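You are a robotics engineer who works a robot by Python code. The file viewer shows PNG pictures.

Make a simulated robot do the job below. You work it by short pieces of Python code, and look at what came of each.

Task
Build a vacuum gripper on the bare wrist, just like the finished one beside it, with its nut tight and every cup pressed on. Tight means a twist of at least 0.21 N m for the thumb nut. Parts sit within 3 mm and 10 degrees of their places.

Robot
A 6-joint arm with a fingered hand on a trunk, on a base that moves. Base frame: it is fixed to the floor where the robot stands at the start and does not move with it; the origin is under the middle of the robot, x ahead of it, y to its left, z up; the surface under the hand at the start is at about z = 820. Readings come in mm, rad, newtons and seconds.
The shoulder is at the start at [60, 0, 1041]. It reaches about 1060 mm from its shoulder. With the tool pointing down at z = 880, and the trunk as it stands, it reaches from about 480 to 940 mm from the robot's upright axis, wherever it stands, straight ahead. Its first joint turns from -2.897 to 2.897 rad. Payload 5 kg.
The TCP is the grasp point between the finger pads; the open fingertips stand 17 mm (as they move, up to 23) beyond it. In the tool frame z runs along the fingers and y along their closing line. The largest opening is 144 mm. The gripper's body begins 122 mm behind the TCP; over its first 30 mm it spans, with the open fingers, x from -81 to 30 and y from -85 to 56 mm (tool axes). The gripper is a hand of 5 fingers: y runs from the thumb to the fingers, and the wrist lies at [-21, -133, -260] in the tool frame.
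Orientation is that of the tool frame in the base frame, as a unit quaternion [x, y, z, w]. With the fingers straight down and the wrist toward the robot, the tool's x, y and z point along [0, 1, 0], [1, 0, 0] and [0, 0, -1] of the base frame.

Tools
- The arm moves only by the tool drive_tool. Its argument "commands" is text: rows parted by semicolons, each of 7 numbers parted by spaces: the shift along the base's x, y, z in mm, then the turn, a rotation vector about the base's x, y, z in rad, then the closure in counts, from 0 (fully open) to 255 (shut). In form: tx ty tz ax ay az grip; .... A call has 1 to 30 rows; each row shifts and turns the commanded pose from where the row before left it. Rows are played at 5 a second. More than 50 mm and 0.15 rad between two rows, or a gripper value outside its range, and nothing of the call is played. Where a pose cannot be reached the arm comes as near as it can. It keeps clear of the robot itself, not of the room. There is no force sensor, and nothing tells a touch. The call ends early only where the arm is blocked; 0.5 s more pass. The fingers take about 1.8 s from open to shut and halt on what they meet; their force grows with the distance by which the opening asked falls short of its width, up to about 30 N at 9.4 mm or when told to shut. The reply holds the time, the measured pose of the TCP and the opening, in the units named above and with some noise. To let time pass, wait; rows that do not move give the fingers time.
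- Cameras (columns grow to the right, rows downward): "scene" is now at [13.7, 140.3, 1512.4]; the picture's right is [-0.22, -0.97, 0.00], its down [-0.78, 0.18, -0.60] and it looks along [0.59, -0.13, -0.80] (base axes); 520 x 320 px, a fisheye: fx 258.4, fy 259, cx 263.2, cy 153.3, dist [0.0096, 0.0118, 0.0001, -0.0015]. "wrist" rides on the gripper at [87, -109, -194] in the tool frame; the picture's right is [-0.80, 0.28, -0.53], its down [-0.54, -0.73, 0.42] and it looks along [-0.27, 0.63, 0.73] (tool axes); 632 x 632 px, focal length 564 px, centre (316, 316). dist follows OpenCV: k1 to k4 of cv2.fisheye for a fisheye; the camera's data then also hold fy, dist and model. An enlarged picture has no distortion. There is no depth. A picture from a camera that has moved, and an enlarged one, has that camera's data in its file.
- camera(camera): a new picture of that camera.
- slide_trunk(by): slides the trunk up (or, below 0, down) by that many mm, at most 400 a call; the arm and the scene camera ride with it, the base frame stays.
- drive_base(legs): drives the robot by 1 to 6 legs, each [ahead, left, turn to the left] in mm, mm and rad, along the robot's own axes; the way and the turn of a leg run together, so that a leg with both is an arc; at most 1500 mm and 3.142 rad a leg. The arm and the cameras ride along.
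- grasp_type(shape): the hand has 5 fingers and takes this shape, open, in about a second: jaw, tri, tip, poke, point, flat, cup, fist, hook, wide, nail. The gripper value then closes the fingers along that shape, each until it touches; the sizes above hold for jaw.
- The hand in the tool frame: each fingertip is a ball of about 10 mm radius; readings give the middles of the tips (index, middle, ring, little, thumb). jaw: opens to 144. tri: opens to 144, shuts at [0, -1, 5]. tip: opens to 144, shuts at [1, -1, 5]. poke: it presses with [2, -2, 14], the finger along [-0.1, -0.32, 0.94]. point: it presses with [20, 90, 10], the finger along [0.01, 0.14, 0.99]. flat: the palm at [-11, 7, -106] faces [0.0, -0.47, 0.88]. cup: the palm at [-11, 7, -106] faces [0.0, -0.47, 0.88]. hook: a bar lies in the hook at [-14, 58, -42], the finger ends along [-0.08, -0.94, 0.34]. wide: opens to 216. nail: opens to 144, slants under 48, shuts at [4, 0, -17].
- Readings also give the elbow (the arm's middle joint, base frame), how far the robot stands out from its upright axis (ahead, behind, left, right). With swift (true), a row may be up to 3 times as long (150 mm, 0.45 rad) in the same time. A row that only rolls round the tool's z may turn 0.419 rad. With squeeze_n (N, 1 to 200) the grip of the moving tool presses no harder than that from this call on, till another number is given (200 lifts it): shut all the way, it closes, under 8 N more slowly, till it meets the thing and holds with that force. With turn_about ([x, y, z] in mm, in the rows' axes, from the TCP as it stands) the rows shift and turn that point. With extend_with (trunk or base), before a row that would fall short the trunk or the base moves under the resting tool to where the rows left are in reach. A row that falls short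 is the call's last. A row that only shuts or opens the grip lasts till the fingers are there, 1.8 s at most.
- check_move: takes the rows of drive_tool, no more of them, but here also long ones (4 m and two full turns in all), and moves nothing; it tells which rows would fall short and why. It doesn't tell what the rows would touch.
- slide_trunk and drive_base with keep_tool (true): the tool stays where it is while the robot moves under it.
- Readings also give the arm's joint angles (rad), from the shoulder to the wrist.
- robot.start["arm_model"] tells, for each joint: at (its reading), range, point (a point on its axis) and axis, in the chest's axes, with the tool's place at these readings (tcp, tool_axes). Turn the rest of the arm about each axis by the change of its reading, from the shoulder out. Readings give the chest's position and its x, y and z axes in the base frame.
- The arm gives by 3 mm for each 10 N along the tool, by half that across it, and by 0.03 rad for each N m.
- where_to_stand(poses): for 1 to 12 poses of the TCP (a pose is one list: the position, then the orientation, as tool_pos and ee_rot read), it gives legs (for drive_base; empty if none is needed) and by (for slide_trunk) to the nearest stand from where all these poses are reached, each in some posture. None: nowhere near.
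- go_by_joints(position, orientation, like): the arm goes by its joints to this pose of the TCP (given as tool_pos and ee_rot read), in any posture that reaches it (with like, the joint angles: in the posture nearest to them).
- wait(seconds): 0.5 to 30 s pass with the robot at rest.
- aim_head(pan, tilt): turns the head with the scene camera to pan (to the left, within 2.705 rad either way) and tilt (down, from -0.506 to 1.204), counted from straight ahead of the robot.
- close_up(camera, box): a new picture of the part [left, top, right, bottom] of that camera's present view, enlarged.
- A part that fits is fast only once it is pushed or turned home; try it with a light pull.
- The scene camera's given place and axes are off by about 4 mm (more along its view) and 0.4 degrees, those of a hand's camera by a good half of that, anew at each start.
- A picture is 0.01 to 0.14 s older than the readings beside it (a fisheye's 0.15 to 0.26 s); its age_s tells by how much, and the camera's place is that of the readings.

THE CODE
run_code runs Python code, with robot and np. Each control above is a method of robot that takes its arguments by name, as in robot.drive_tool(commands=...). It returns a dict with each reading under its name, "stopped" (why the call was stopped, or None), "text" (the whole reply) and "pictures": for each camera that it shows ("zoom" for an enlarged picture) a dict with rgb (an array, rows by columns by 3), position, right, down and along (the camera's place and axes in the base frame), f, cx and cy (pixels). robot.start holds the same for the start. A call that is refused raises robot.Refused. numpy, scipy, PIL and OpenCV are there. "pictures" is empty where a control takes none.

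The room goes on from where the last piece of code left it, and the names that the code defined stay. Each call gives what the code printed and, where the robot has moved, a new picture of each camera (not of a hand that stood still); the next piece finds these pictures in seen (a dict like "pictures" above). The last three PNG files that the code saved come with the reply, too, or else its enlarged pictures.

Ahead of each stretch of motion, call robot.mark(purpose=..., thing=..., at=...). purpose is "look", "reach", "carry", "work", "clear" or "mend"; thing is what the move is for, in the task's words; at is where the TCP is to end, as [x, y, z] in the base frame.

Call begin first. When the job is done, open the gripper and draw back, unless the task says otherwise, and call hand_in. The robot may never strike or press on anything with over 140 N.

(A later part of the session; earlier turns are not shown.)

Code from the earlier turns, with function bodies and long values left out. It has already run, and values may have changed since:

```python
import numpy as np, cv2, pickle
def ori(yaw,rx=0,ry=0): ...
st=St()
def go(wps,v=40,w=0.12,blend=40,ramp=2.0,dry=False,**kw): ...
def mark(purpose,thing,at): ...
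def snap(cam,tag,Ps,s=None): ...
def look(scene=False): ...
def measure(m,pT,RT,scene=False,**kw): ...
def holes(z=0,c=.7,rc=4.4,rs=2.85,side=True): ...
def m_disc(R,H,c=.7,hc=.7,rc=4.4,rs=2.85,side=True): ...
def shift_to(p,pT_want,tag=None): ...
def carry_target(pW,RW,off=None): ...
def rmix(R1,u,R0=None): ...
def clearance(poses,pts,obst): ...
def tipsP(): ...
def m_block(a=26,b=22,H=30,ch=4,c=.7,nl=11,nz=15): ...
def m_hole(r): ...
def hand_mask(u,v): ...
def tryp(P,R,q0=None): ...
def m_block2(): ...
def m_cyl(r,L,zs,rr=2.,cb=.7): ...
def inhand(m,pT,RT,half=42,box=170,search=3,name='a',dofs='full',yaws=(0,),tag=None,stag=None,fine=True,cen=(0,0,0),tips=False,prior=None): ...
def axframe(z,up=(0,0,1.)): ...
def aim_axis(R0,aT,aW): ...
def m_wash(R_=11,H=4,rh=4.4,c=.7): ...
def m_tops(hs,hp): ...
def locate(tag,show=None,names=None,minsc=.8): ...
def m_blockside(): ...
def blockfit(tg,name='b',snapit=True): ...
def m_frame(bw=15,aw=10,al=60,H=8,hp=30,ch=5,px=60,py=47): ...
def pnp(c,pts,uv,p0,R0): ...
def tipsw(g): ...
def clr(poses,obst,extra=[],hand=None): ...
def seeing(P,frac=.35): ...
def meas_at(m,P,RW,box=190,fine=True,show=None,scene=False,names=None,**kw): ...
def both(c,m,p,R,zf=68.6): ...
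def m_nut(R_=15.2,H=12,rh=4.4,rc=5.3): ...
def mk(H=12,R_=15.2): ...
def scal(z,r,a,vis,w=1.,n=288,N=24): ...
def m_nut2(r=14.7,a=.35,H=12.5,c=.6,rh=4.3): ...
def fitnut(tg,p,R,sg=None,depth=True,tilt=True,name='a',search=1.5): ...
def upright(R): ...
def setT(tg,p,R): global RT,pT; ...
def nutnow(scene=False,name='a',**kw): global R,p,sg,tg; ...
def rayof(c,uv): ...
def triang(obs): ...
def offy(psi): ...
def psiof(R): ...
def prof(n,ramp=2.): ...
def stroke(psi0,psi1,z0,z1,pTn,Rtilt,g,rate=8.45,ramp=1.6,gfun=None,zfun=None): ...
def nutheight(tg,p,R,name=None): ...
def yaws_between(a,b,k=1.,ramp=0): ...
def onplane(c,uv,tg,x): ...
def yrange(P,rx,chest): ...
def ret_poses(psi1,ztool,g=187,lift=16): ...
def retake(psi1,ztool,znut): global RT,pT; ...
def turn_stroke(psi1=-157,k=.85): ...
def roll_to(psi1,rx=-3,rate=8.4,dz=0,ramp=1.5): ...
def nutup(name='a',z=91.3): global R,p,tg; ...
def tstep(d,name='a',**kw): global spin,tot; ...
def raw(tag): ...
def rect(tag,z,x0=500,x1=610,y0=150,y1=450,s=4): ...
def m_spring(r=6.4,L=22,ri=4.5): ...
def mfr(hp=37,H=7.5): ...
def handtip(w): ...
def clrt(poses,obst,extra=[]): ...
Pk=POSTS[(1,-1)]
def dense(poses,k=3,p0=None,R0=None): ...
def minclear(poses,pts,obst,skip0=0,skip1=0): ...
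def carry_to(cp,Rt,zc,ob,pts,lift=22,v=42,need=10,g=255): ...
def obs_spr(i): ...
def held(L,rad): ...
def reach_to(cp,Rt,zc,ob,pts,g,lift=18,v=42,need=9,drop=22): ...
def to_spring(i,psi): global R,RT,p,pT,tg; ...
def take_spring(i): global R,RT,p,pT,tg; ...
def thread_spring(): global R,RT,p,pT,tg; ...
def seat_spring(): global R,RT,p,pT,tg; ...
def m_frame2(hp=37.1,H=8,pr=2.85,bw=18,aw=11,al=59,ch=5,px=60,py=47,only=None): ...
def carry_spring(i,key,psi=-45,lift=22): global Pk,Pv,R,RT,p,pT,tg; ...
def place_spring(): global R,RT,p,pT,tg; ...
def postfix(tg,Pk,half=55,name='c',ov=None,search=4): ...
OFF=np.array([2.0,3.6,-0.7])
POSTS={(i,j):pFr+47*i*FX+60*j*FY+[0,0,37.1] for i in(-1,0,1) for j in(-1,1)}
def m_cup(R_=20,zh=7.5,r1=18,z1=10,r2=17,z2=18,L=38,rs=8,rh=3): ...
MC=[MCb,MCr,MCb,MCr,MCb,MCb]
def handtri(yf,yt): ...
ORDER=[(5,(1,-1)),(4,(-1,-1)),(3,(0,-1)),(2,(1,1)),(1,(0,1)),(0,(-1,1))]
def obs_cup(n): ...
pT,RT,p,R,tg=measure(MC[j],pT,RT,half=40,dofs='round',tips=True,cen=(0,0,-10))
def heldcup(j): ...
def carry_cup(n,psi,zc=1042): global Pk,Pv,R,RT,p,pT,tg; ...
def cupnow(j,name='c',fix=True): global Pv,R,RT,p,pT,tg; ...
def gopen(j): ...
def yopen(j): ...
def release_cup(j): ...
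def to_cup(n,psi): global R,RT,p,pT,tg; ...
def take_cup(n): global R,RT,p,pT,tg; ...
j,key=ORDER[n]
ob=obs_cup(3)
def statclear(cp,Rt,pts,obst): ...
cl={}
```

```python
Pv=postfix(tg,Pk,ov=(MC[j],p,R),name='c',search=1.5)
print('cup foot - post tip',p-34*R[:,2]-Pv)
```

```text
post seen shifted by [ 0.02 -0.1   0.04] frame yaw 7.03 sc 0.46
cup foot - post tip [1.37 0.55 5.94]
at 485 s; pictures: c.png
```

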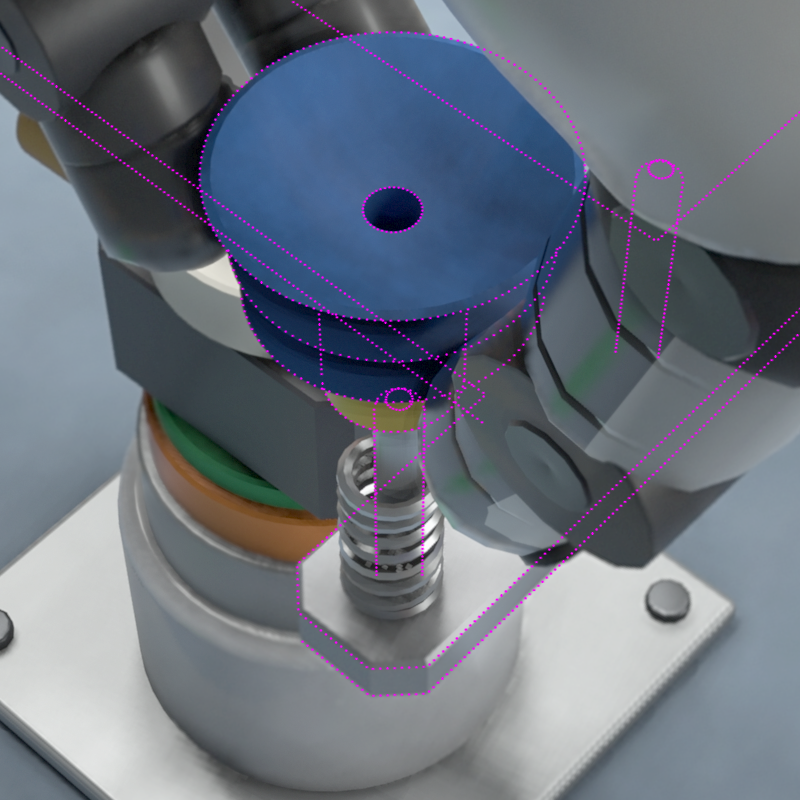

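```python
def cupnow(j,name='c',fix=True,search=1.5):
    global pT,RT,p,R,tg,Pv
    look(); pT,RT,p,R,tg=measure(MC[j],pT,RT,half=40,dofs='round',cen=(0,0,-12),name=None)
    snap('wrist',tg,[Pk]); 
    if fix: Pv=postfix(tg,Pk,ov=(MC[j],p,R),name=name,search=search)
    print('cup foot - post tip',p-34*R[:,2]-Pv,'top over frame %.1f'%(p[2]-Pv[2]+37.1),'w',st.w)
e=Pv-(p-34*R[:,2]); cp=st.cp+np.r_[e[:2]*.8,e[2]+1.6]
r=go([(cp,None,255)],v=4,ramp=1); cupnow(j)
```

```text
t 485.6 stopped None | pos [ 654.3   94.8 1021.8] err [-0.35 -4.1  -1.29] rot err mrad [-2.35  2.83 -0.96] | w 27.2 g 255
  tips [[12.0, 22.7, 5.3], [-11.9, 22.7, 5.0], [0.8, -25.4, 3.7]] q [-0.4   0.59  0.    1.18 -1.4   2.18  1.3 ] chest z 1040.5
W186 located by ['b_fl', 'b_fr'] per [-0.48  0.28  0.27 -0.85 -0.71  0.21] chi2 2.4
W186 tool [ 653.44   96.08 1021.9 ] | part [ 652.21   94.98 1030.86] yaw 19.77 axis [-0.  0.  1.] score 1.41 | in tool [-1.26  2.03 -8.79] turned deg [ 0.02 -0.05 -0.  ]
post seen shifted by [-0.24  0.29 -0.05] frame yaw 7.30 sc 0.48
cup foot - post tip [-0.5  -0.33  0.26] top over frame 71.4 w 27.2
at 486 s; pictures: scene, wrist, c.png
```

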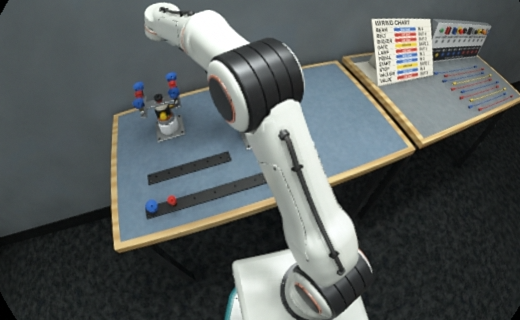

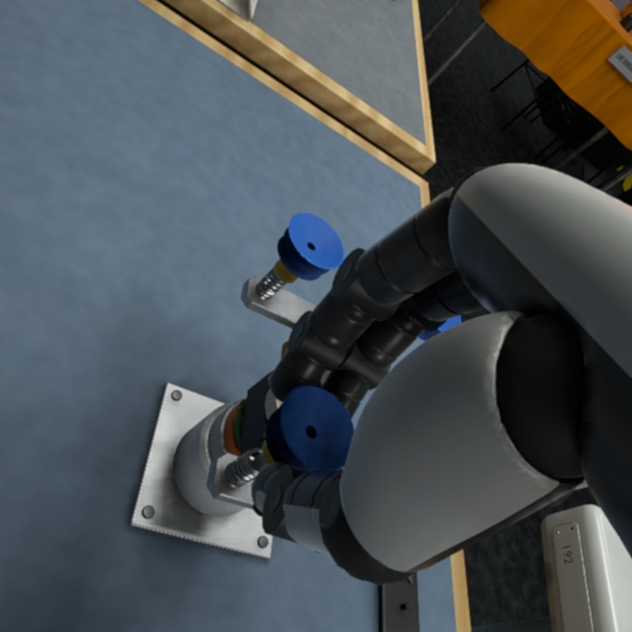

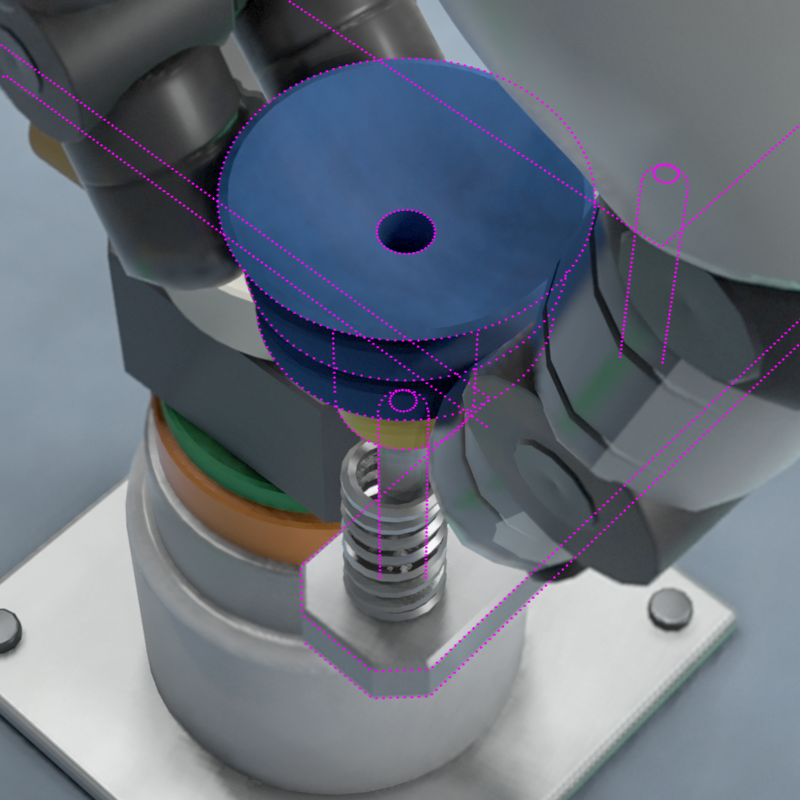

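```python
r=go([(st.cp+[0.4,0.25,-1.0],None,255),(st.cp+[0.4,0.25,-7.5],None,255)],v=3,ramp=1); cupnow(j)
```

```text
t 486.9 stopped None | pos [ 653.8   95.1 1015.5] err [-1.25 -4.05 -0.09] rot err mrad [-2.35  2.83 -0.96] | w 23.9 g 255
  tips [[12.5, 21.5, 4.9], [-12.9, 20.8, 4.7], [0.2, -21.8, 4.7]] q [-0.4   0.59  0.    1.19 -1.39  2.15  1.32] chest z 1040.6
W187 located by ['b_fl', 'b_fr'] per [-0.88  0.79 -0.33 -1.74 -1.82  0.01] chi2 8.0
W187 tool [ 654.01   95.82 1015.24] | part [ 653.73   94.48 1024.73] yaw 19.75 axis [ 0.03 -0.    1.  ] score 1.29 | in tool [-0.29  2.22 -9.33] turned deg [ 0.13 -1.81 -0.16]
post seen shifted by [-1.21  0.01  0.53] frame yaw 7.68 sc 0.43
cup foot - post tip [ 0.96 -0.31 -6.43] top over frame 64.7 w 23.9
at 487 s; pictures: scene, wrist, c.png
```

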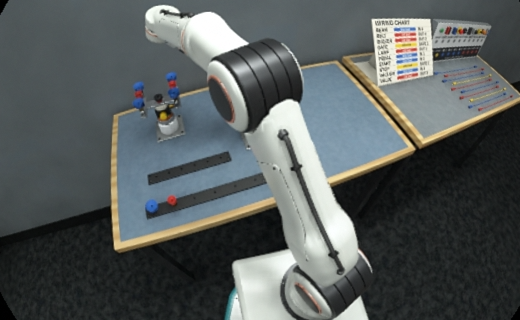

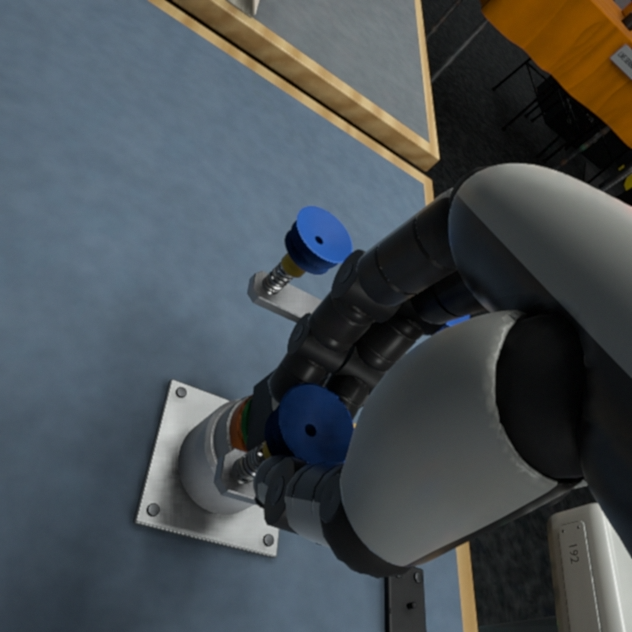

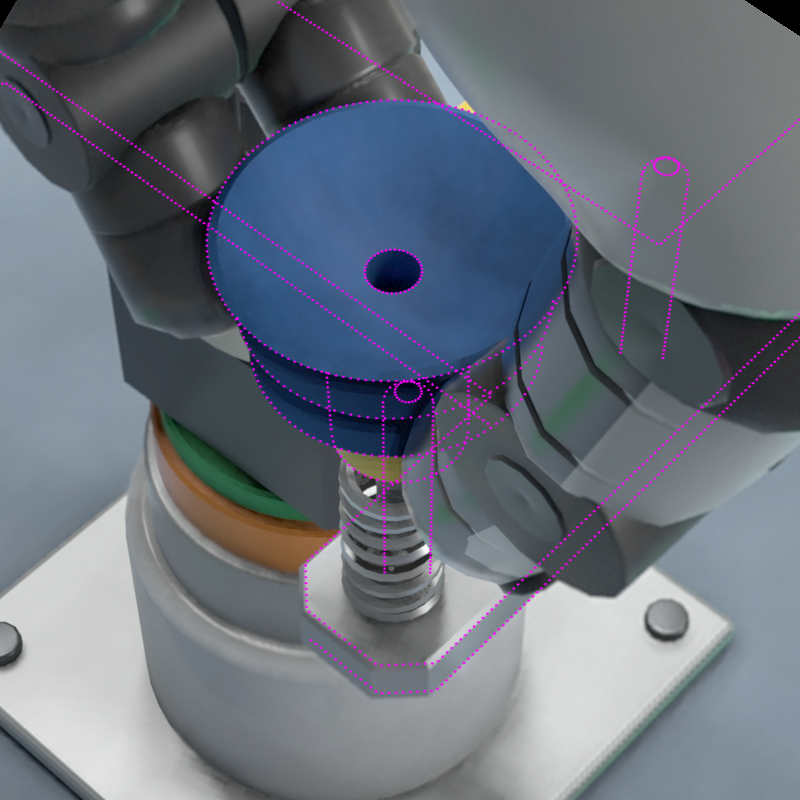

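```python
mark('work','blue cup',st.cp+[-.3,.2,-11]-OFF)
r=go([(st.cp+[-.3,.2,-2],None,255),(st.cp+[-.3,.2,-11],None,255)],v=3,ramp=1,squeeze_n=14); cupnow(j)
```

```text
t 488.1 stopped None | pos [ 654.5   94.9 1008.5] err [-0.25 -4.45  3.91] rot err mrad [-0.54 -1.34 -2.79] | w 21.2 g 255
  tips [[11.9, 19.1, 5.3], [-12.3, 19.8, 4.8], [0.3, -20.1, 4.6]] q [-0.41  0.6   0.    1.2  -1.37  2.13  1.35] chest z 1040.6
W188 located by ['b_fl', 'b_fr'] per [ 0.05 -0.03 -0.52  0.48 -0.52 -0.53] chi2 2.2
W188 tool [ 653.77   96.55 1007.14] | part [ 653.     94.89 1017.74] yaw 19.69 axis [-0.01  0.    1.  ] score 1.23 | in tool [ -0.76   2.68 -10.39] turned deg [-0.03  1.92  0.18]
post seen shifted by [-0.03  0.08 -0.03] frame yaw 7.97 sc 0.44
cup foot - post tip [  0.24  -0.1  -12.87] top over frame 58.2 w 21.2
at 488 s; pictures: scene, wrist, c.png
```

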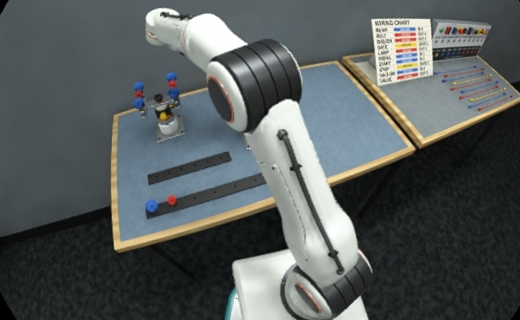

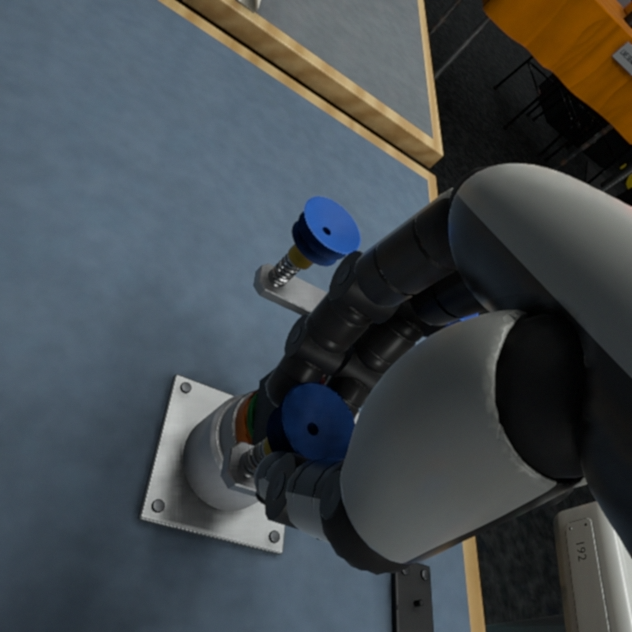

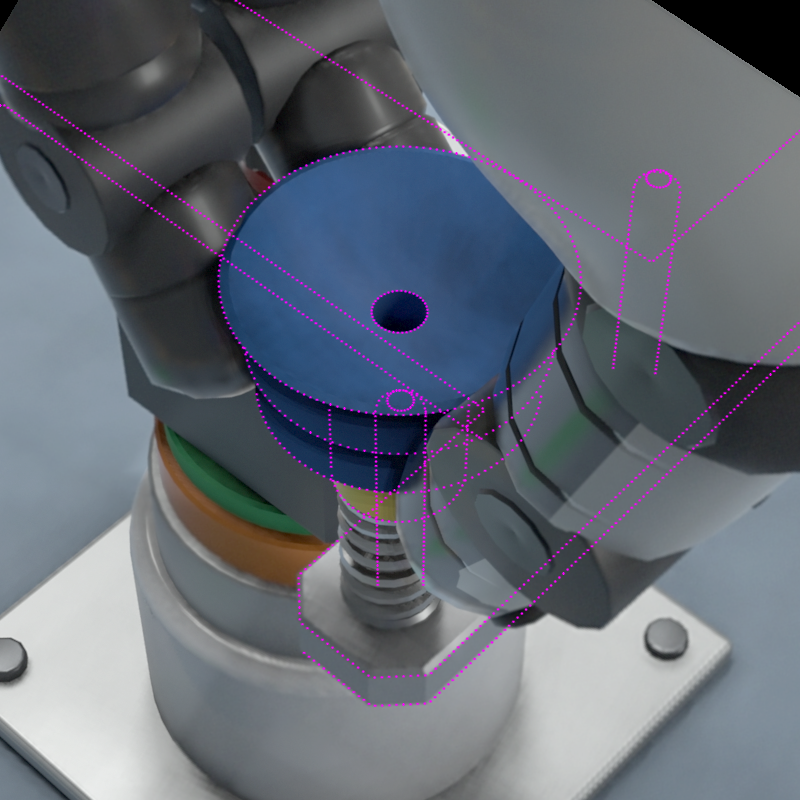

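```python
r=go([(st.cp+[0,0,8],None,255)],v=2.5,ramp=1,squeeze_n=4); cupnow(j)
```

```text
t 489.6 stopped None | pos [ 654.1   95.7 1010.2] err [-0.65 -3.65 -2.39] rot err mrad [-2.45  0.75 -2.86] | w 22.0 g 255
  tips [[12.5, 20.0, 5.1], [-12.1, 20.5, 5.2], [0.7, -22.8, 4.4]] q [-0.4   0.6   0.    1.2  -1.38  2.14  1.34] chest z 1040.0
W189 located by ['b_fl', 'b_fr'] per [-0.54  0.06 -0.17 -0.18 -1.07  0.24] chi2 1.6
W189 tool [ 653.76   96.06 1008.71] | part [ 652.56   94.59 1017.74] yaw 19.70 axis [-0.01  0.01  1.  ] score 1.24 | in tool [-1.21  2.37 -8.84] turned deg [-0.51  0.44  0.05]
post seen shifted by [ 2.39 -0.21 -0.99] frame yaw 7.80 sc 0.43
cup foot - post tip [ -2.48  -0.4  -11.92] top over frame 59.2 w 22.0
at 490 s; pictures: scene, wrist, c.png
```

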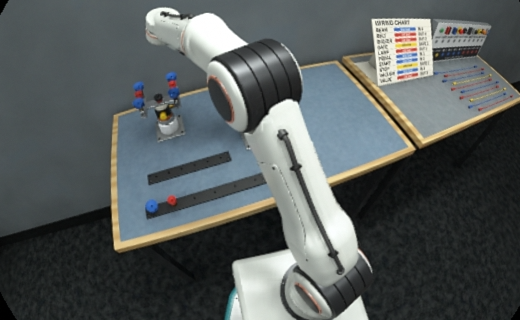

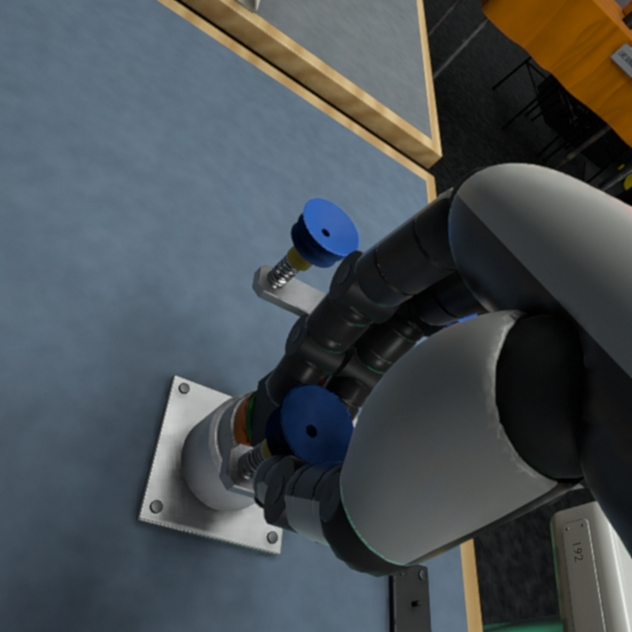

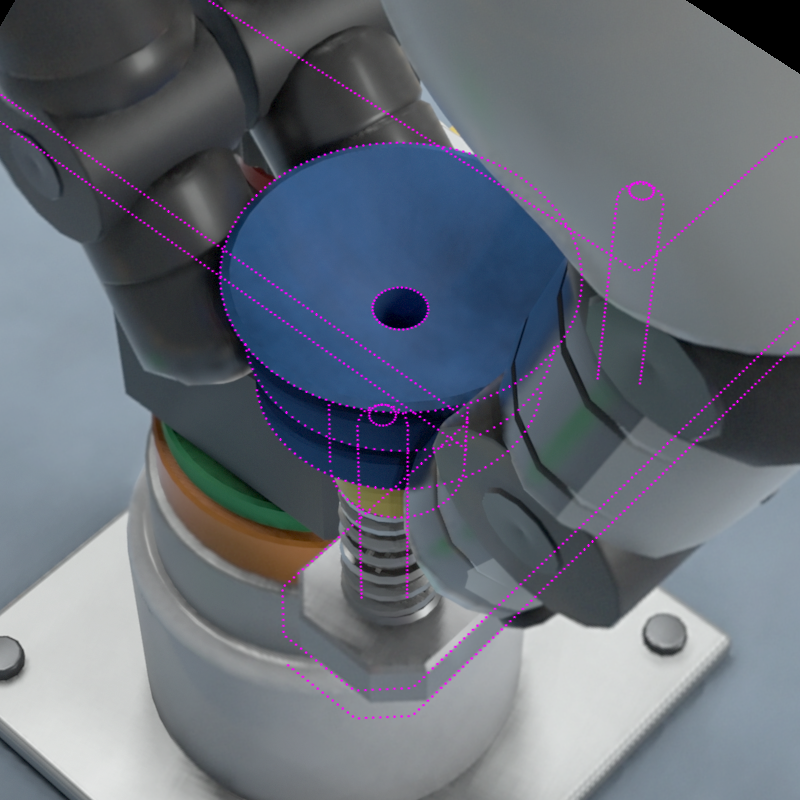

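```python
release_cup(j)
n=4; j,key=ORDER[n]; to_cup(n,-120)
```

```text
t 491.2 stopped None | pos [ 654.9   95.3 1010.6] err [ 0.15 -4.05 -1.99] rot err mrad [-2.44  0.84 -0.87] | w 50.7 g 165
  tips [[12.4, 35.8, 5.4], [-12.0, 34.5, 5.7], [0.1, -37.1, 3.3]] q [-0.4   0.6   0.    1.19 -1.38  2.15  1.33] chest z 1040.1
f 0.3 clear 12.6 with the start 5.8
rows 15 min joint margin 0.34 max dq 0.14 unreached 0 end q [-0.88  0.59  0.    1.53 -0.79  2.05  2.31]
t 494.5 stopped None | pos [395.8 331.9 873.8] err [-0.45 -3.38  0.59] rot err mrad [-3.35  2.97 -0.31] | w 40.4 g 183
  tips [[13.5, 30.7, 6.4], [-12.1, 30.2, 4.6], [-0.2, -31.0, 3.9]] q [-0.87  0.58  0.    1.54 -0.79  2.05  2.31] chest z 1040.0
W190 located by [] per [0. 0. 0. 0. 0. 0.] chi2 0.0
W190 tool [395.24 333.43 873.97] | part [391.91 331.19 861.08] yaw 0.00 axis [-0. -0.  1.] score 1.58 | in tool [-1.77  3.53 12.91] turned deg [-0. -0. -0.]
at 495 s; pictures: scene, wrist, b.png
```

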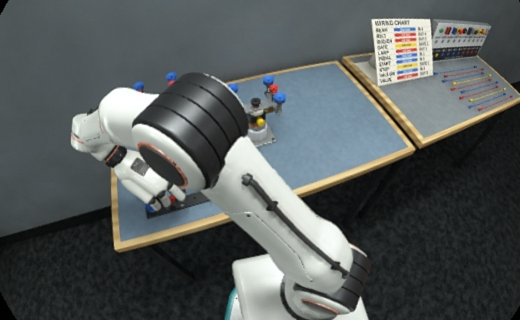

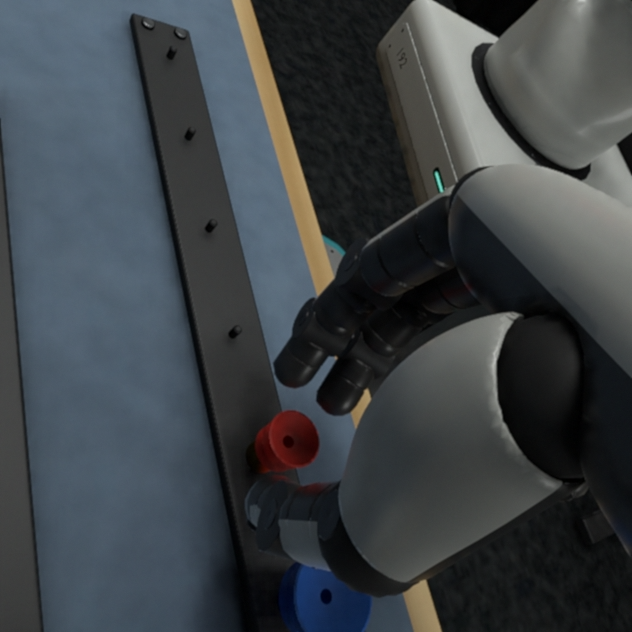

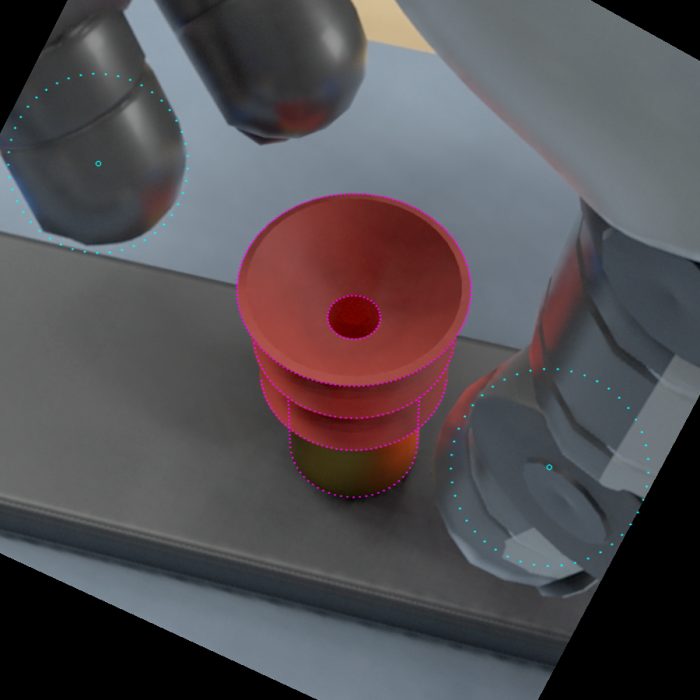

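```python
p=p+np.array([0.35,0.45,0.7])  # top height is known: take out the error along the view
take_cup(4)
```

```text
[ -3.26  -1.67 -20.69]
t 495.8 stopped None | pos [391.9 328.6 852.5] err [-1.09 -5.01 -0.02] rot err mrad [-1.42  2.45  1.62] | w 40.4 g 183
  tips [[13.5, 30.7, 6.4], [-12.1, 30.2, 4.6], [-0.2, -31.0, 3.9]] q [-0.87  0.59  0.    1.57 -0.75  1.97  2.35] chest z 1040.0
W191 located by [] per [0. 0. 0. 0. 0. 0.] chi2 0.0
W191 tool [391.98 330.34 853.12] | part [393.03 331.14 862.29] yaw 0.00 axis [-0.  0.  1.] score 1.57 | in tool [ 0.5  -1.21 -9.17] turned deg [-0. -0.  0.]
t 497.3 stopped None | pos [392.4 329.  852. ] err [-0.59 -4.61 -0.52] rot err mrad [-0.9   4.38  1.62] | w 11.6 g 255
  tips [[13.4, 12.8, 6.1], [-12.3, 15.9, 5.3], [0.6, -20.9, 3.7]] q [-0.87  0.59  0.    1.57 -0.75  1.97  2.35] chest z 1039.9
W192 located by [] per [0. 0. 0. 0. 0. 0.] chi2 0.0
W192 tool [392.3  328.79 852.08] | part [391.55 328.86 862.21] yaw -0.05 axis [-0.03 -0.02  1.  ] score 1.35 | in tool [ -0.68   0.37 -10.13] turned deg [ 2.01  0.59 -0.  ]
[[13.4, 12.8, 6.1], [-12.3, 15.9, 5.3], [0.6, -20.9, 3.7]] 11.6
at 497 s; pictures: scene, wrist, a.png
```

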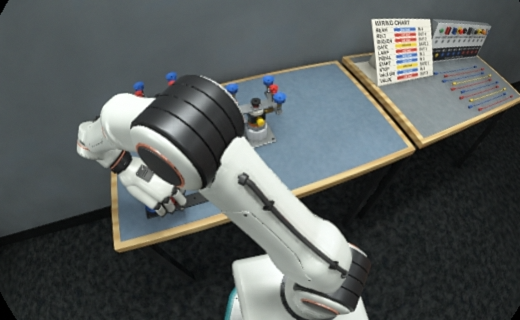

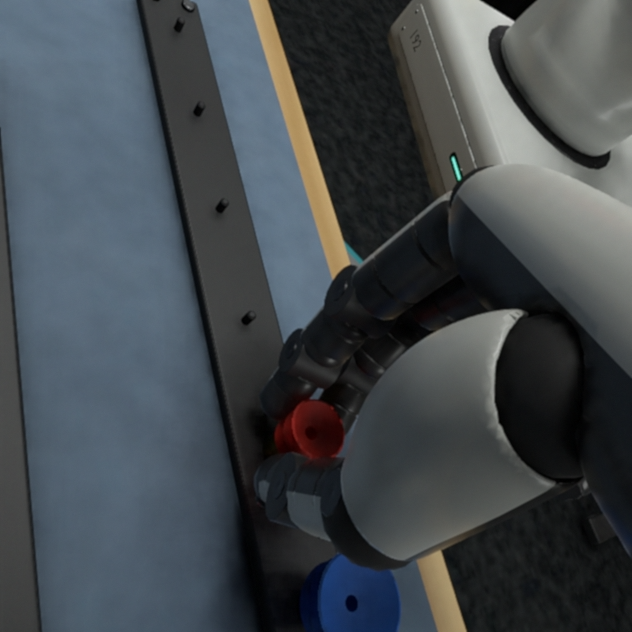

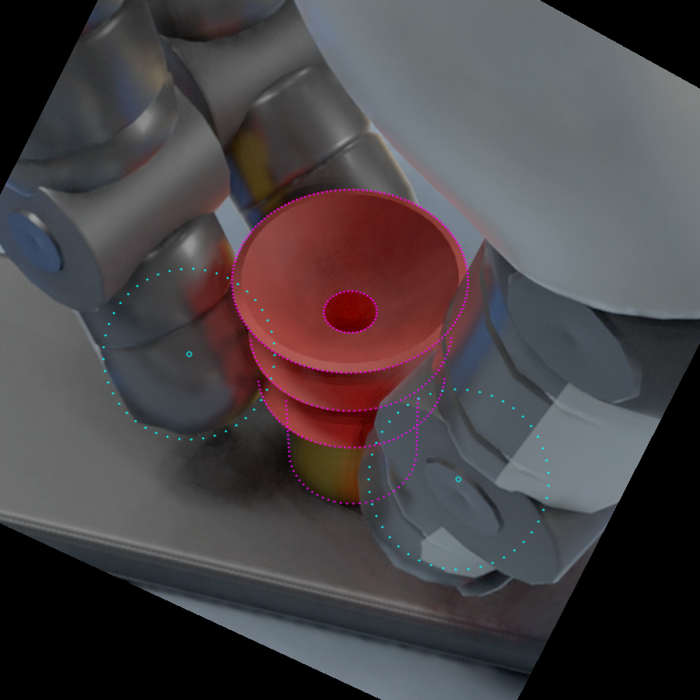

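```python
carry_cup(4,-88,zc=1046)
```

```text
f 0.8 clear 16.6 at the ends 3.5
rows 15 min joint margin 0.64 max dq 0.12 unreached 0 end q [-0.42  0.38  0.    1.46 -1.26  1.95  1.39]
t 500.7 stopped None | pos [ 608.1   88.  1026. ] err [-0.84 -4.56 -0.3 ] rot err mrad [-3.11 -4.26  3.19] | w 9.9 g 255
  tips [[13.4, 12.8, 6.1], [-11.9, 14.5, 6.0], [-0.6, -20.9, 5.1]] q [-0.41  0.37  0.    1.48 -1.25  1.94  1.4 ] chest z 1040.5
W193 located by ['b_fl', 'b_nl', 'b_fr'] per [-0.71  0.24 -0.24 -0.35 -1.95 -1.12] chi2 5.4
W193 tool [ 608.12   90.1  1026.09] | part [ 607.91   89.92 1035.67] yaw 32.05 axis [0.01 0.01 1.  ] score 1.51 | in tool [-0.29  0.54 -9.56] turned deg [-0.4  -0.9  -0.03]
post seen shifted by [-0.63  0.08  0.18] frame yaw 7.21 sc 0.53
cup foot - post tip [1.77 0.56 4.85] top over frame 75.9 w 9.9
at 501 s; pictures: scene, wrist, c.png
```

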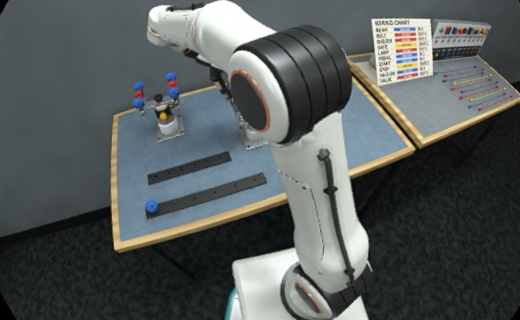

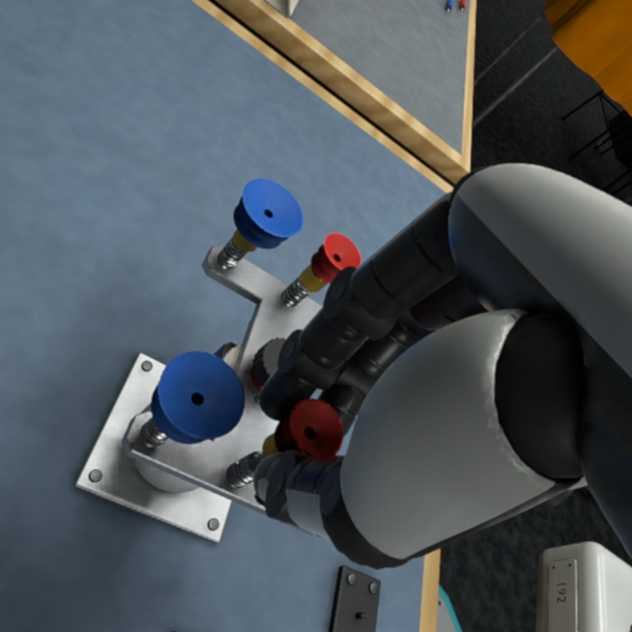

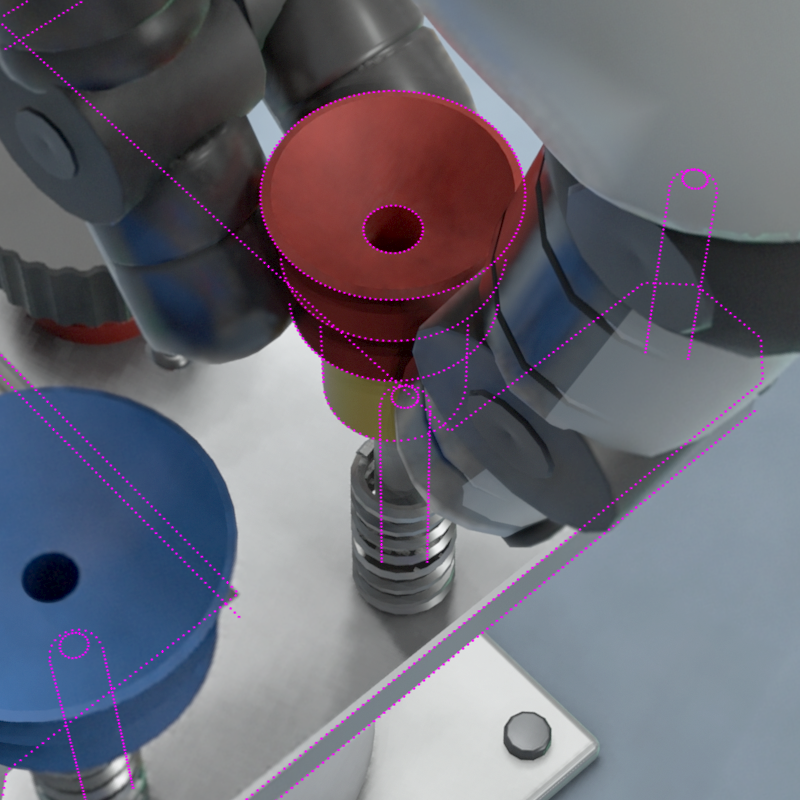

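```python
e=Pk-(p-34*R[:,2]); cp=st.cp+np.r_[e[:2]*.8,e[2]+1.6]; print(e)
r=go([(cp,None,255)],v=4,ramp=1); cupnow(j); print('vs nominal',p-34*R[:,2]-Pk)
```

```text
[-1.14 -0.64 -5.03]
t 501.3 stopped None | pos [ 607.1   86.5 1022.4] err [-0.93 -5.55 -0.47] rot err mrad [-1.12 -4.26  1.18] | w 9.9 g 255
  tips [[13.4, 12.8, 6.1], [-11.9, 14.5, 6.0], [-0.6, -20.9, 5.1]] q [-0.41  0.37  0.    1.49 -1.25  1.92  1.41] chest z 1040.6
W194 located by ['b_fl', 'b_nl', 'b_fr'] per [-0.7   0.22 -0.72 -0.69 -1.61  0.21] chi2 5.0
W194 tool [ 607.57   88.6  1022.35] | part [ 607.34   88.38 1031.91] yaw 31.97 axis [0.01 0.01 1.  ] score 1.53 | in tool [-0.29  0.57 -9.54] turned deg [ 0.01 -0.02 -0.  ]
post seen shifted by [-0.6  -0.11  0.27] frame yaw 7.25 sc 0.53
cup foot - post tip [ 1.2  -0.71  1.01] top over frame 72.1 w 9.9
vs nominal [ 0.59 -0.82  1.27]
at 501 s; pictures: scene, wrist, c.png
```

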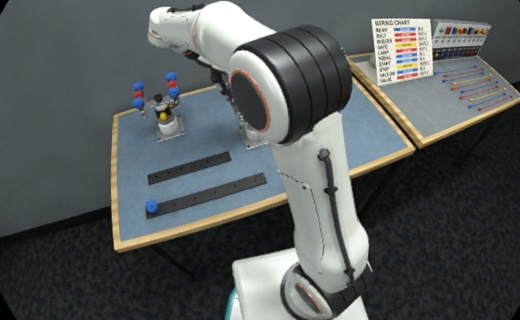

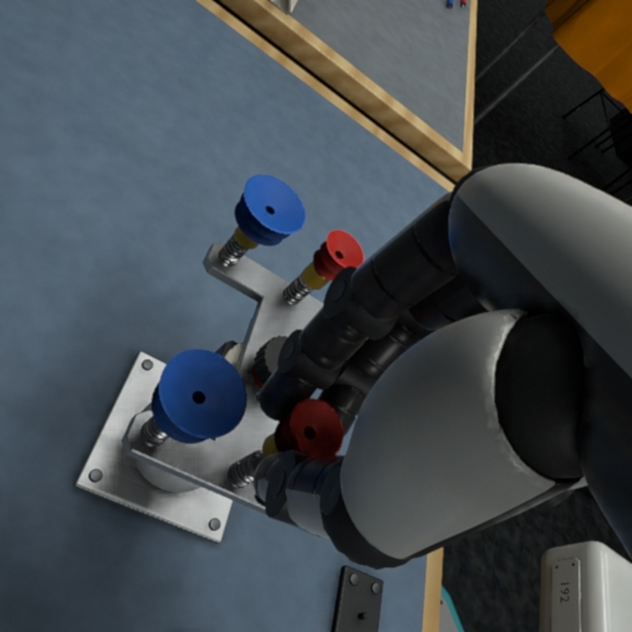

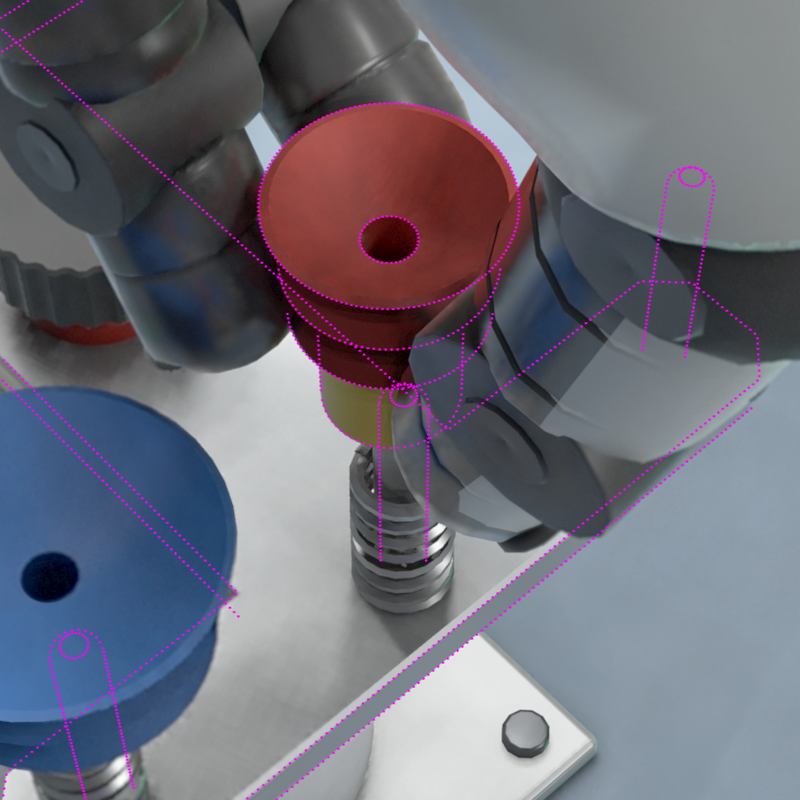

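```python
r=go([(st.cp+[-0.5,0.75,-0.8],None,255),(st.cp+[-0.5,0.75,-8.3],None,255)],v=3,ramp=1); cupnow(j); print('vs nominal',p-34*R[:,2]-Pk)
```

```text
t 502.5 stopped None | pos [ 606.3   88.9 1015.2] err [-1.23 -3.9   0.63] rot err mrad [-3.12 -4.3   1.19] | w 9.1 g 255
  tips [[13.5, 11.2, 5.5], [-12.2, 13.0, 4.8], [-0.1, -18.7, 3.5]] q [-0.42  0.37  0.    1.5  -1.24  1.9   1.44] chest z 1040.6
W195 located by ['b_fl', 'b_nl', 'b_fr'] per [-0.53  0.09 -1.05 -0.71 -1.45 -0.12] chi2 6.5
W195 tool [ 606.4    89.6  1013.49] | part [ 605.94   89.44 1023.86] yaw 32.02 axis [-0.01  0.02  1.  ] score 1.50 | in tool [ -0.54   0.55 -10.35] turned deg [-0.38  1.15  0.03]
post seen shifted by [-0.64  0.08  0.19] frame yaw 7.23 sc 0.51
cup foot - post tip [ 0.52 -0.11 -6.97] top over frame 64.1 w 9.1
vs nominal [-0.12 -0.03 -6.78]
at 503 s; pictures: scene, wrist, c.png
```

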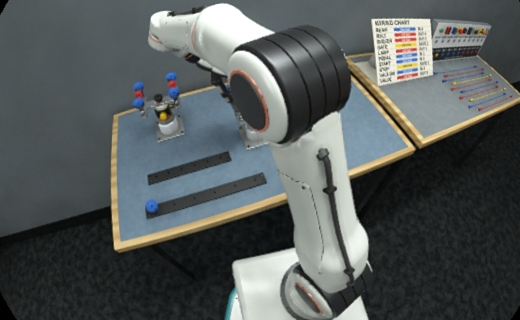

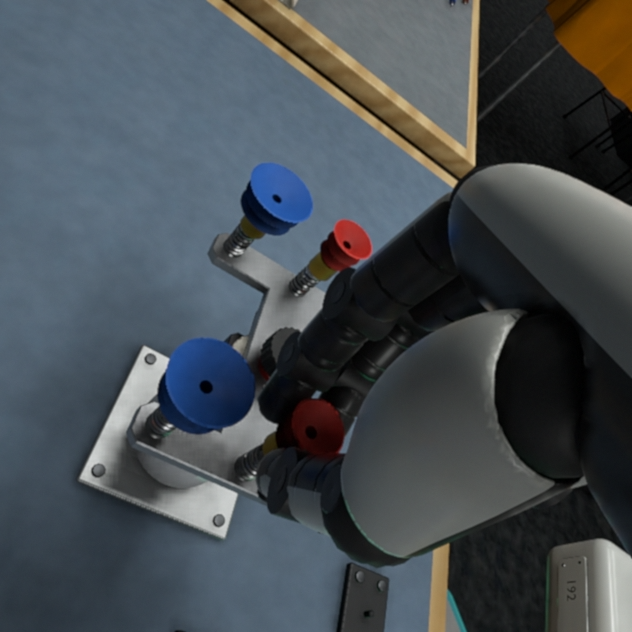

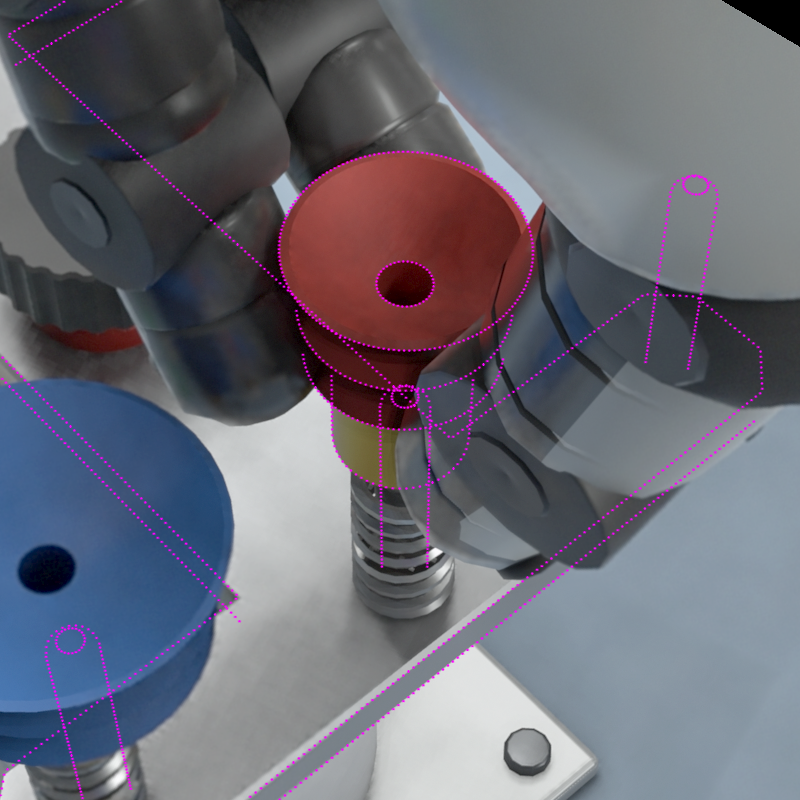

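```python
mark('work','red cup',st.cp+[.2,-.2,-10.3]-OFF)
r=go([(st.cp+[.2,-.2,-2],None,255),(st.cp+[.2,-.2,-10.3],None,255)],v=3,ramp=1,squeeze_n=12); cupnow(j); print('vs nominal',p-34*R[:,2]-Pk)
```

```text
t 503.6 stopped None | pos [ 607.    87.4 1006.7] err [-0.73 -5.2   2.43] rot err mrad [-5.11 -4.3   3.2 ] | w 8.1 g 255
  tips [[13.0, 9.5, 5.9], [-11.5, 13.8, 6.1], [0.0, -17.6, 4.2]] q [-0.41  0.38  0.    1.51 -1.23  1.88  1.46] chest z 1041.2
W196 located by ['b_fl', 'b_nl', 'b_fr'] per [-0.94  0.18  0.34 -0.13 -1.89 -0.39] chi2 5.5
W196 tool [ 607.56   89.36 1006.72] | part [ 606.72   88.27 1017.47] yaw 31.98 axis [ 0.01 -0.    1.  ] score 1.42 | in tool [ -0.93   1.47 -10.7 ] turned deg [ 1.   -1.28 -0.04]
post seen shifted by [-0.55 -0.09  0.25] frame yaw 7.11 sc 0.49
cup foot - post tip [  0.49  -0.51 -13.42] top over frame 57.7 w 8.1
vs nominal [ -0.06  -0.6  -13.17]
at 504 s; pictures: scene, wrist, c.png
```

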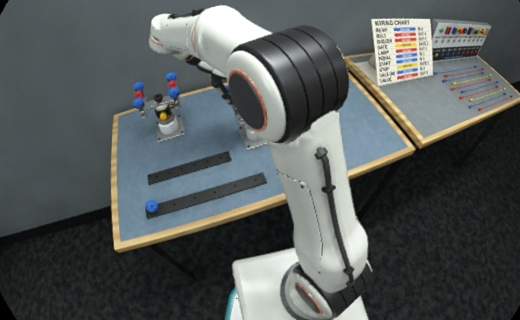

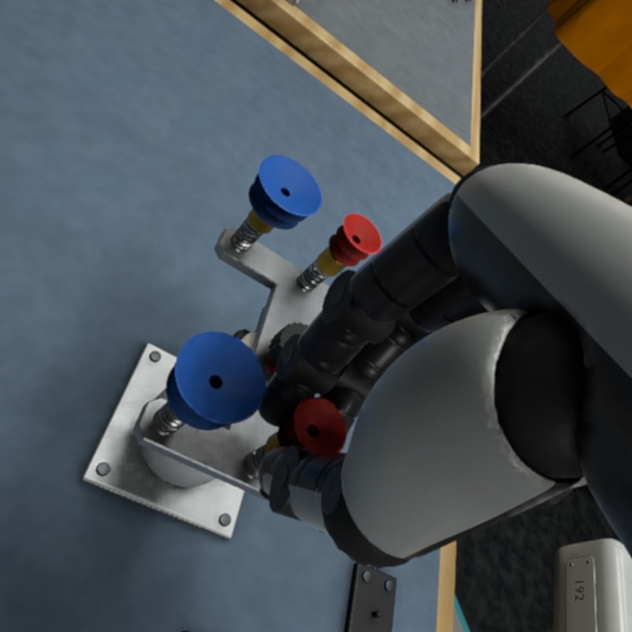

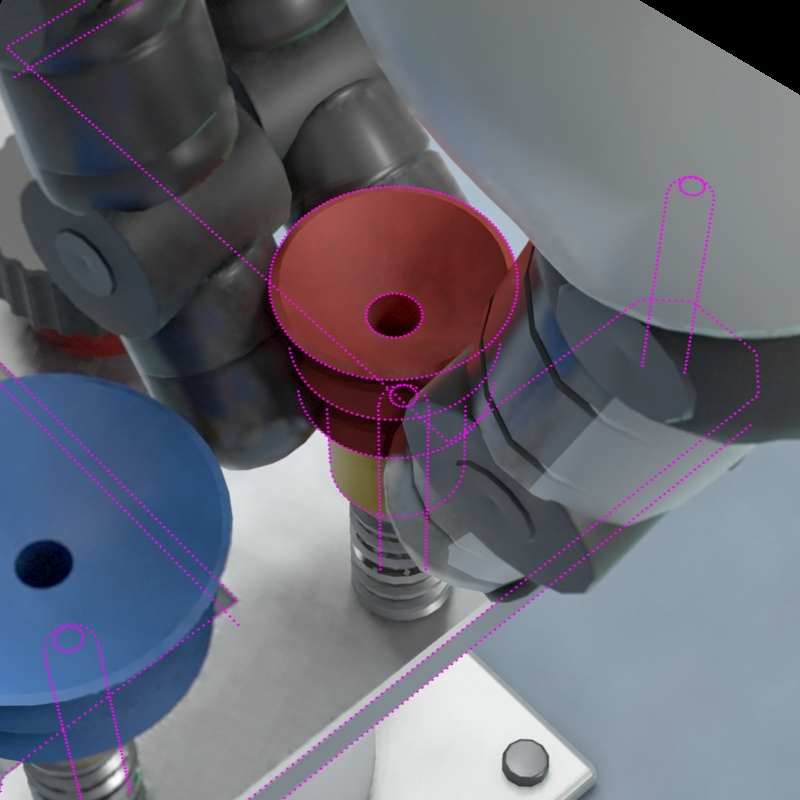

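```python
r=go([(st.cp+[0,0,7.5],None,255)],v=2.5,ramp=1,squeeze_n=4); cupnow(j); print('vs nominal',p-34*R[:,2]-Pk)
```

```text
t 504.9 stopped None | pos [ 608.1   87.4 1009. ] err [ 0.37 -5.2  -2.77] rot err mrad [-1.12 -4.26  1.18] | w 6.1 g 255
  tips [[13.0, 9.5, 5.9], [-13.6, 13.9, 5.8], [0.0, -18.2, 4.2]] q [-0.41  0.38  0.    1.51 -1.23  1.89  1.45] chest z 1040.3
W197 located by ['b_fl', 'b_nl', 'b_fr'] per [-0.16 -0.26 -1.37  0.54 -1.22 -1.16] chi2 9.3
W197 tool [ 606.81   89.11 1007.89] | part [ 606.08   88.29 1016.91] yaw 32.02 axis [-0.  0.  1.] score 1.44 | in tool [-0.83  1.13 -8.98] turned deg [-0.34  0.97  0.04]
post seen shifted by [-0.59 -0.02  0.23] frame yaw 7.17 sc 0.50
cup foot - post tip [  0.39  -0.71 -13.96] top over frame 57.1 w 6.1
vs nominal [ -0.2   -0.73 -13.73]
at 505 s; pictures: scene, wrist, c.png
```

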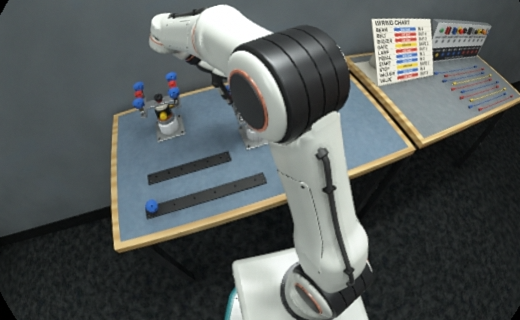

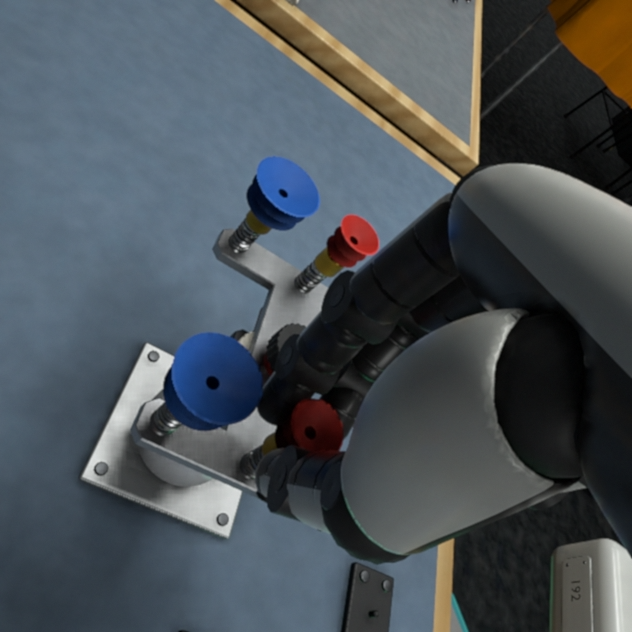

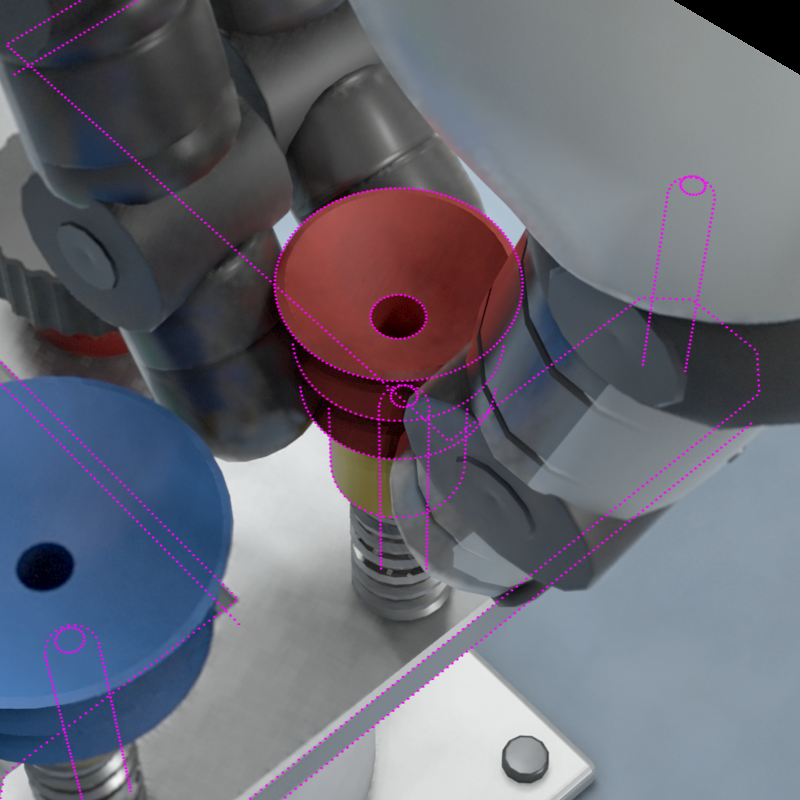

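```python
release_cup(j)
n=5; j,key=ORDER[n]; to_cup(n,-83)
```

```text
t 506.5 stopped None | pos [ 607.    88.2 1009.7] err [-0.73 -4.4  -2.07] rot err mrad [-1.12 -4.26  1.18] | w 40.9 g 183
  tips [[12.7, 30.4, 5.9], [-12.2, 30.2, 6.1], [-0.2, -32.2, 3.7]] q [-0.41  0.38  0.    1.51 -1.23  1.89  1.45] chest z 1040.5
f 0.3 clear 10.4 with the start 8.8
rows 15 min joint margin 0.80 max dq 0.08 unreached 0 end q [-1.07  0.6   0.    1.51 -0.98  1.93  1.99]
t 509.8 stopped None | pos [387.2 394.2 871. ] err [-0.84 -5.63 -2.15] rot err mrad [-1.75 -4.12 -2.08] | w 49.1 g 165
  tips [[13.3, 34.8, 5.9], [-12.1, 35.5, 6.2], [0.6, -37.2, 3.5]] q [-1.07  0.58  0.    1.54 -0.98  1.9   2.01] chest z 1041.3
W198 located by [] per [0. 0. 0. 0. 0. 0.] chi2 0.0
W198 tool [386.65 395.34 871.89] | part [385.01 395.   862.51] yaw 0.00 axis [-0.  0.  1.] score 1.30 | in tool [-1.68  0.12  9.38] turned deg [0. 0. 0.]
at 510 s; pictures: scene, wrist, b.png
```

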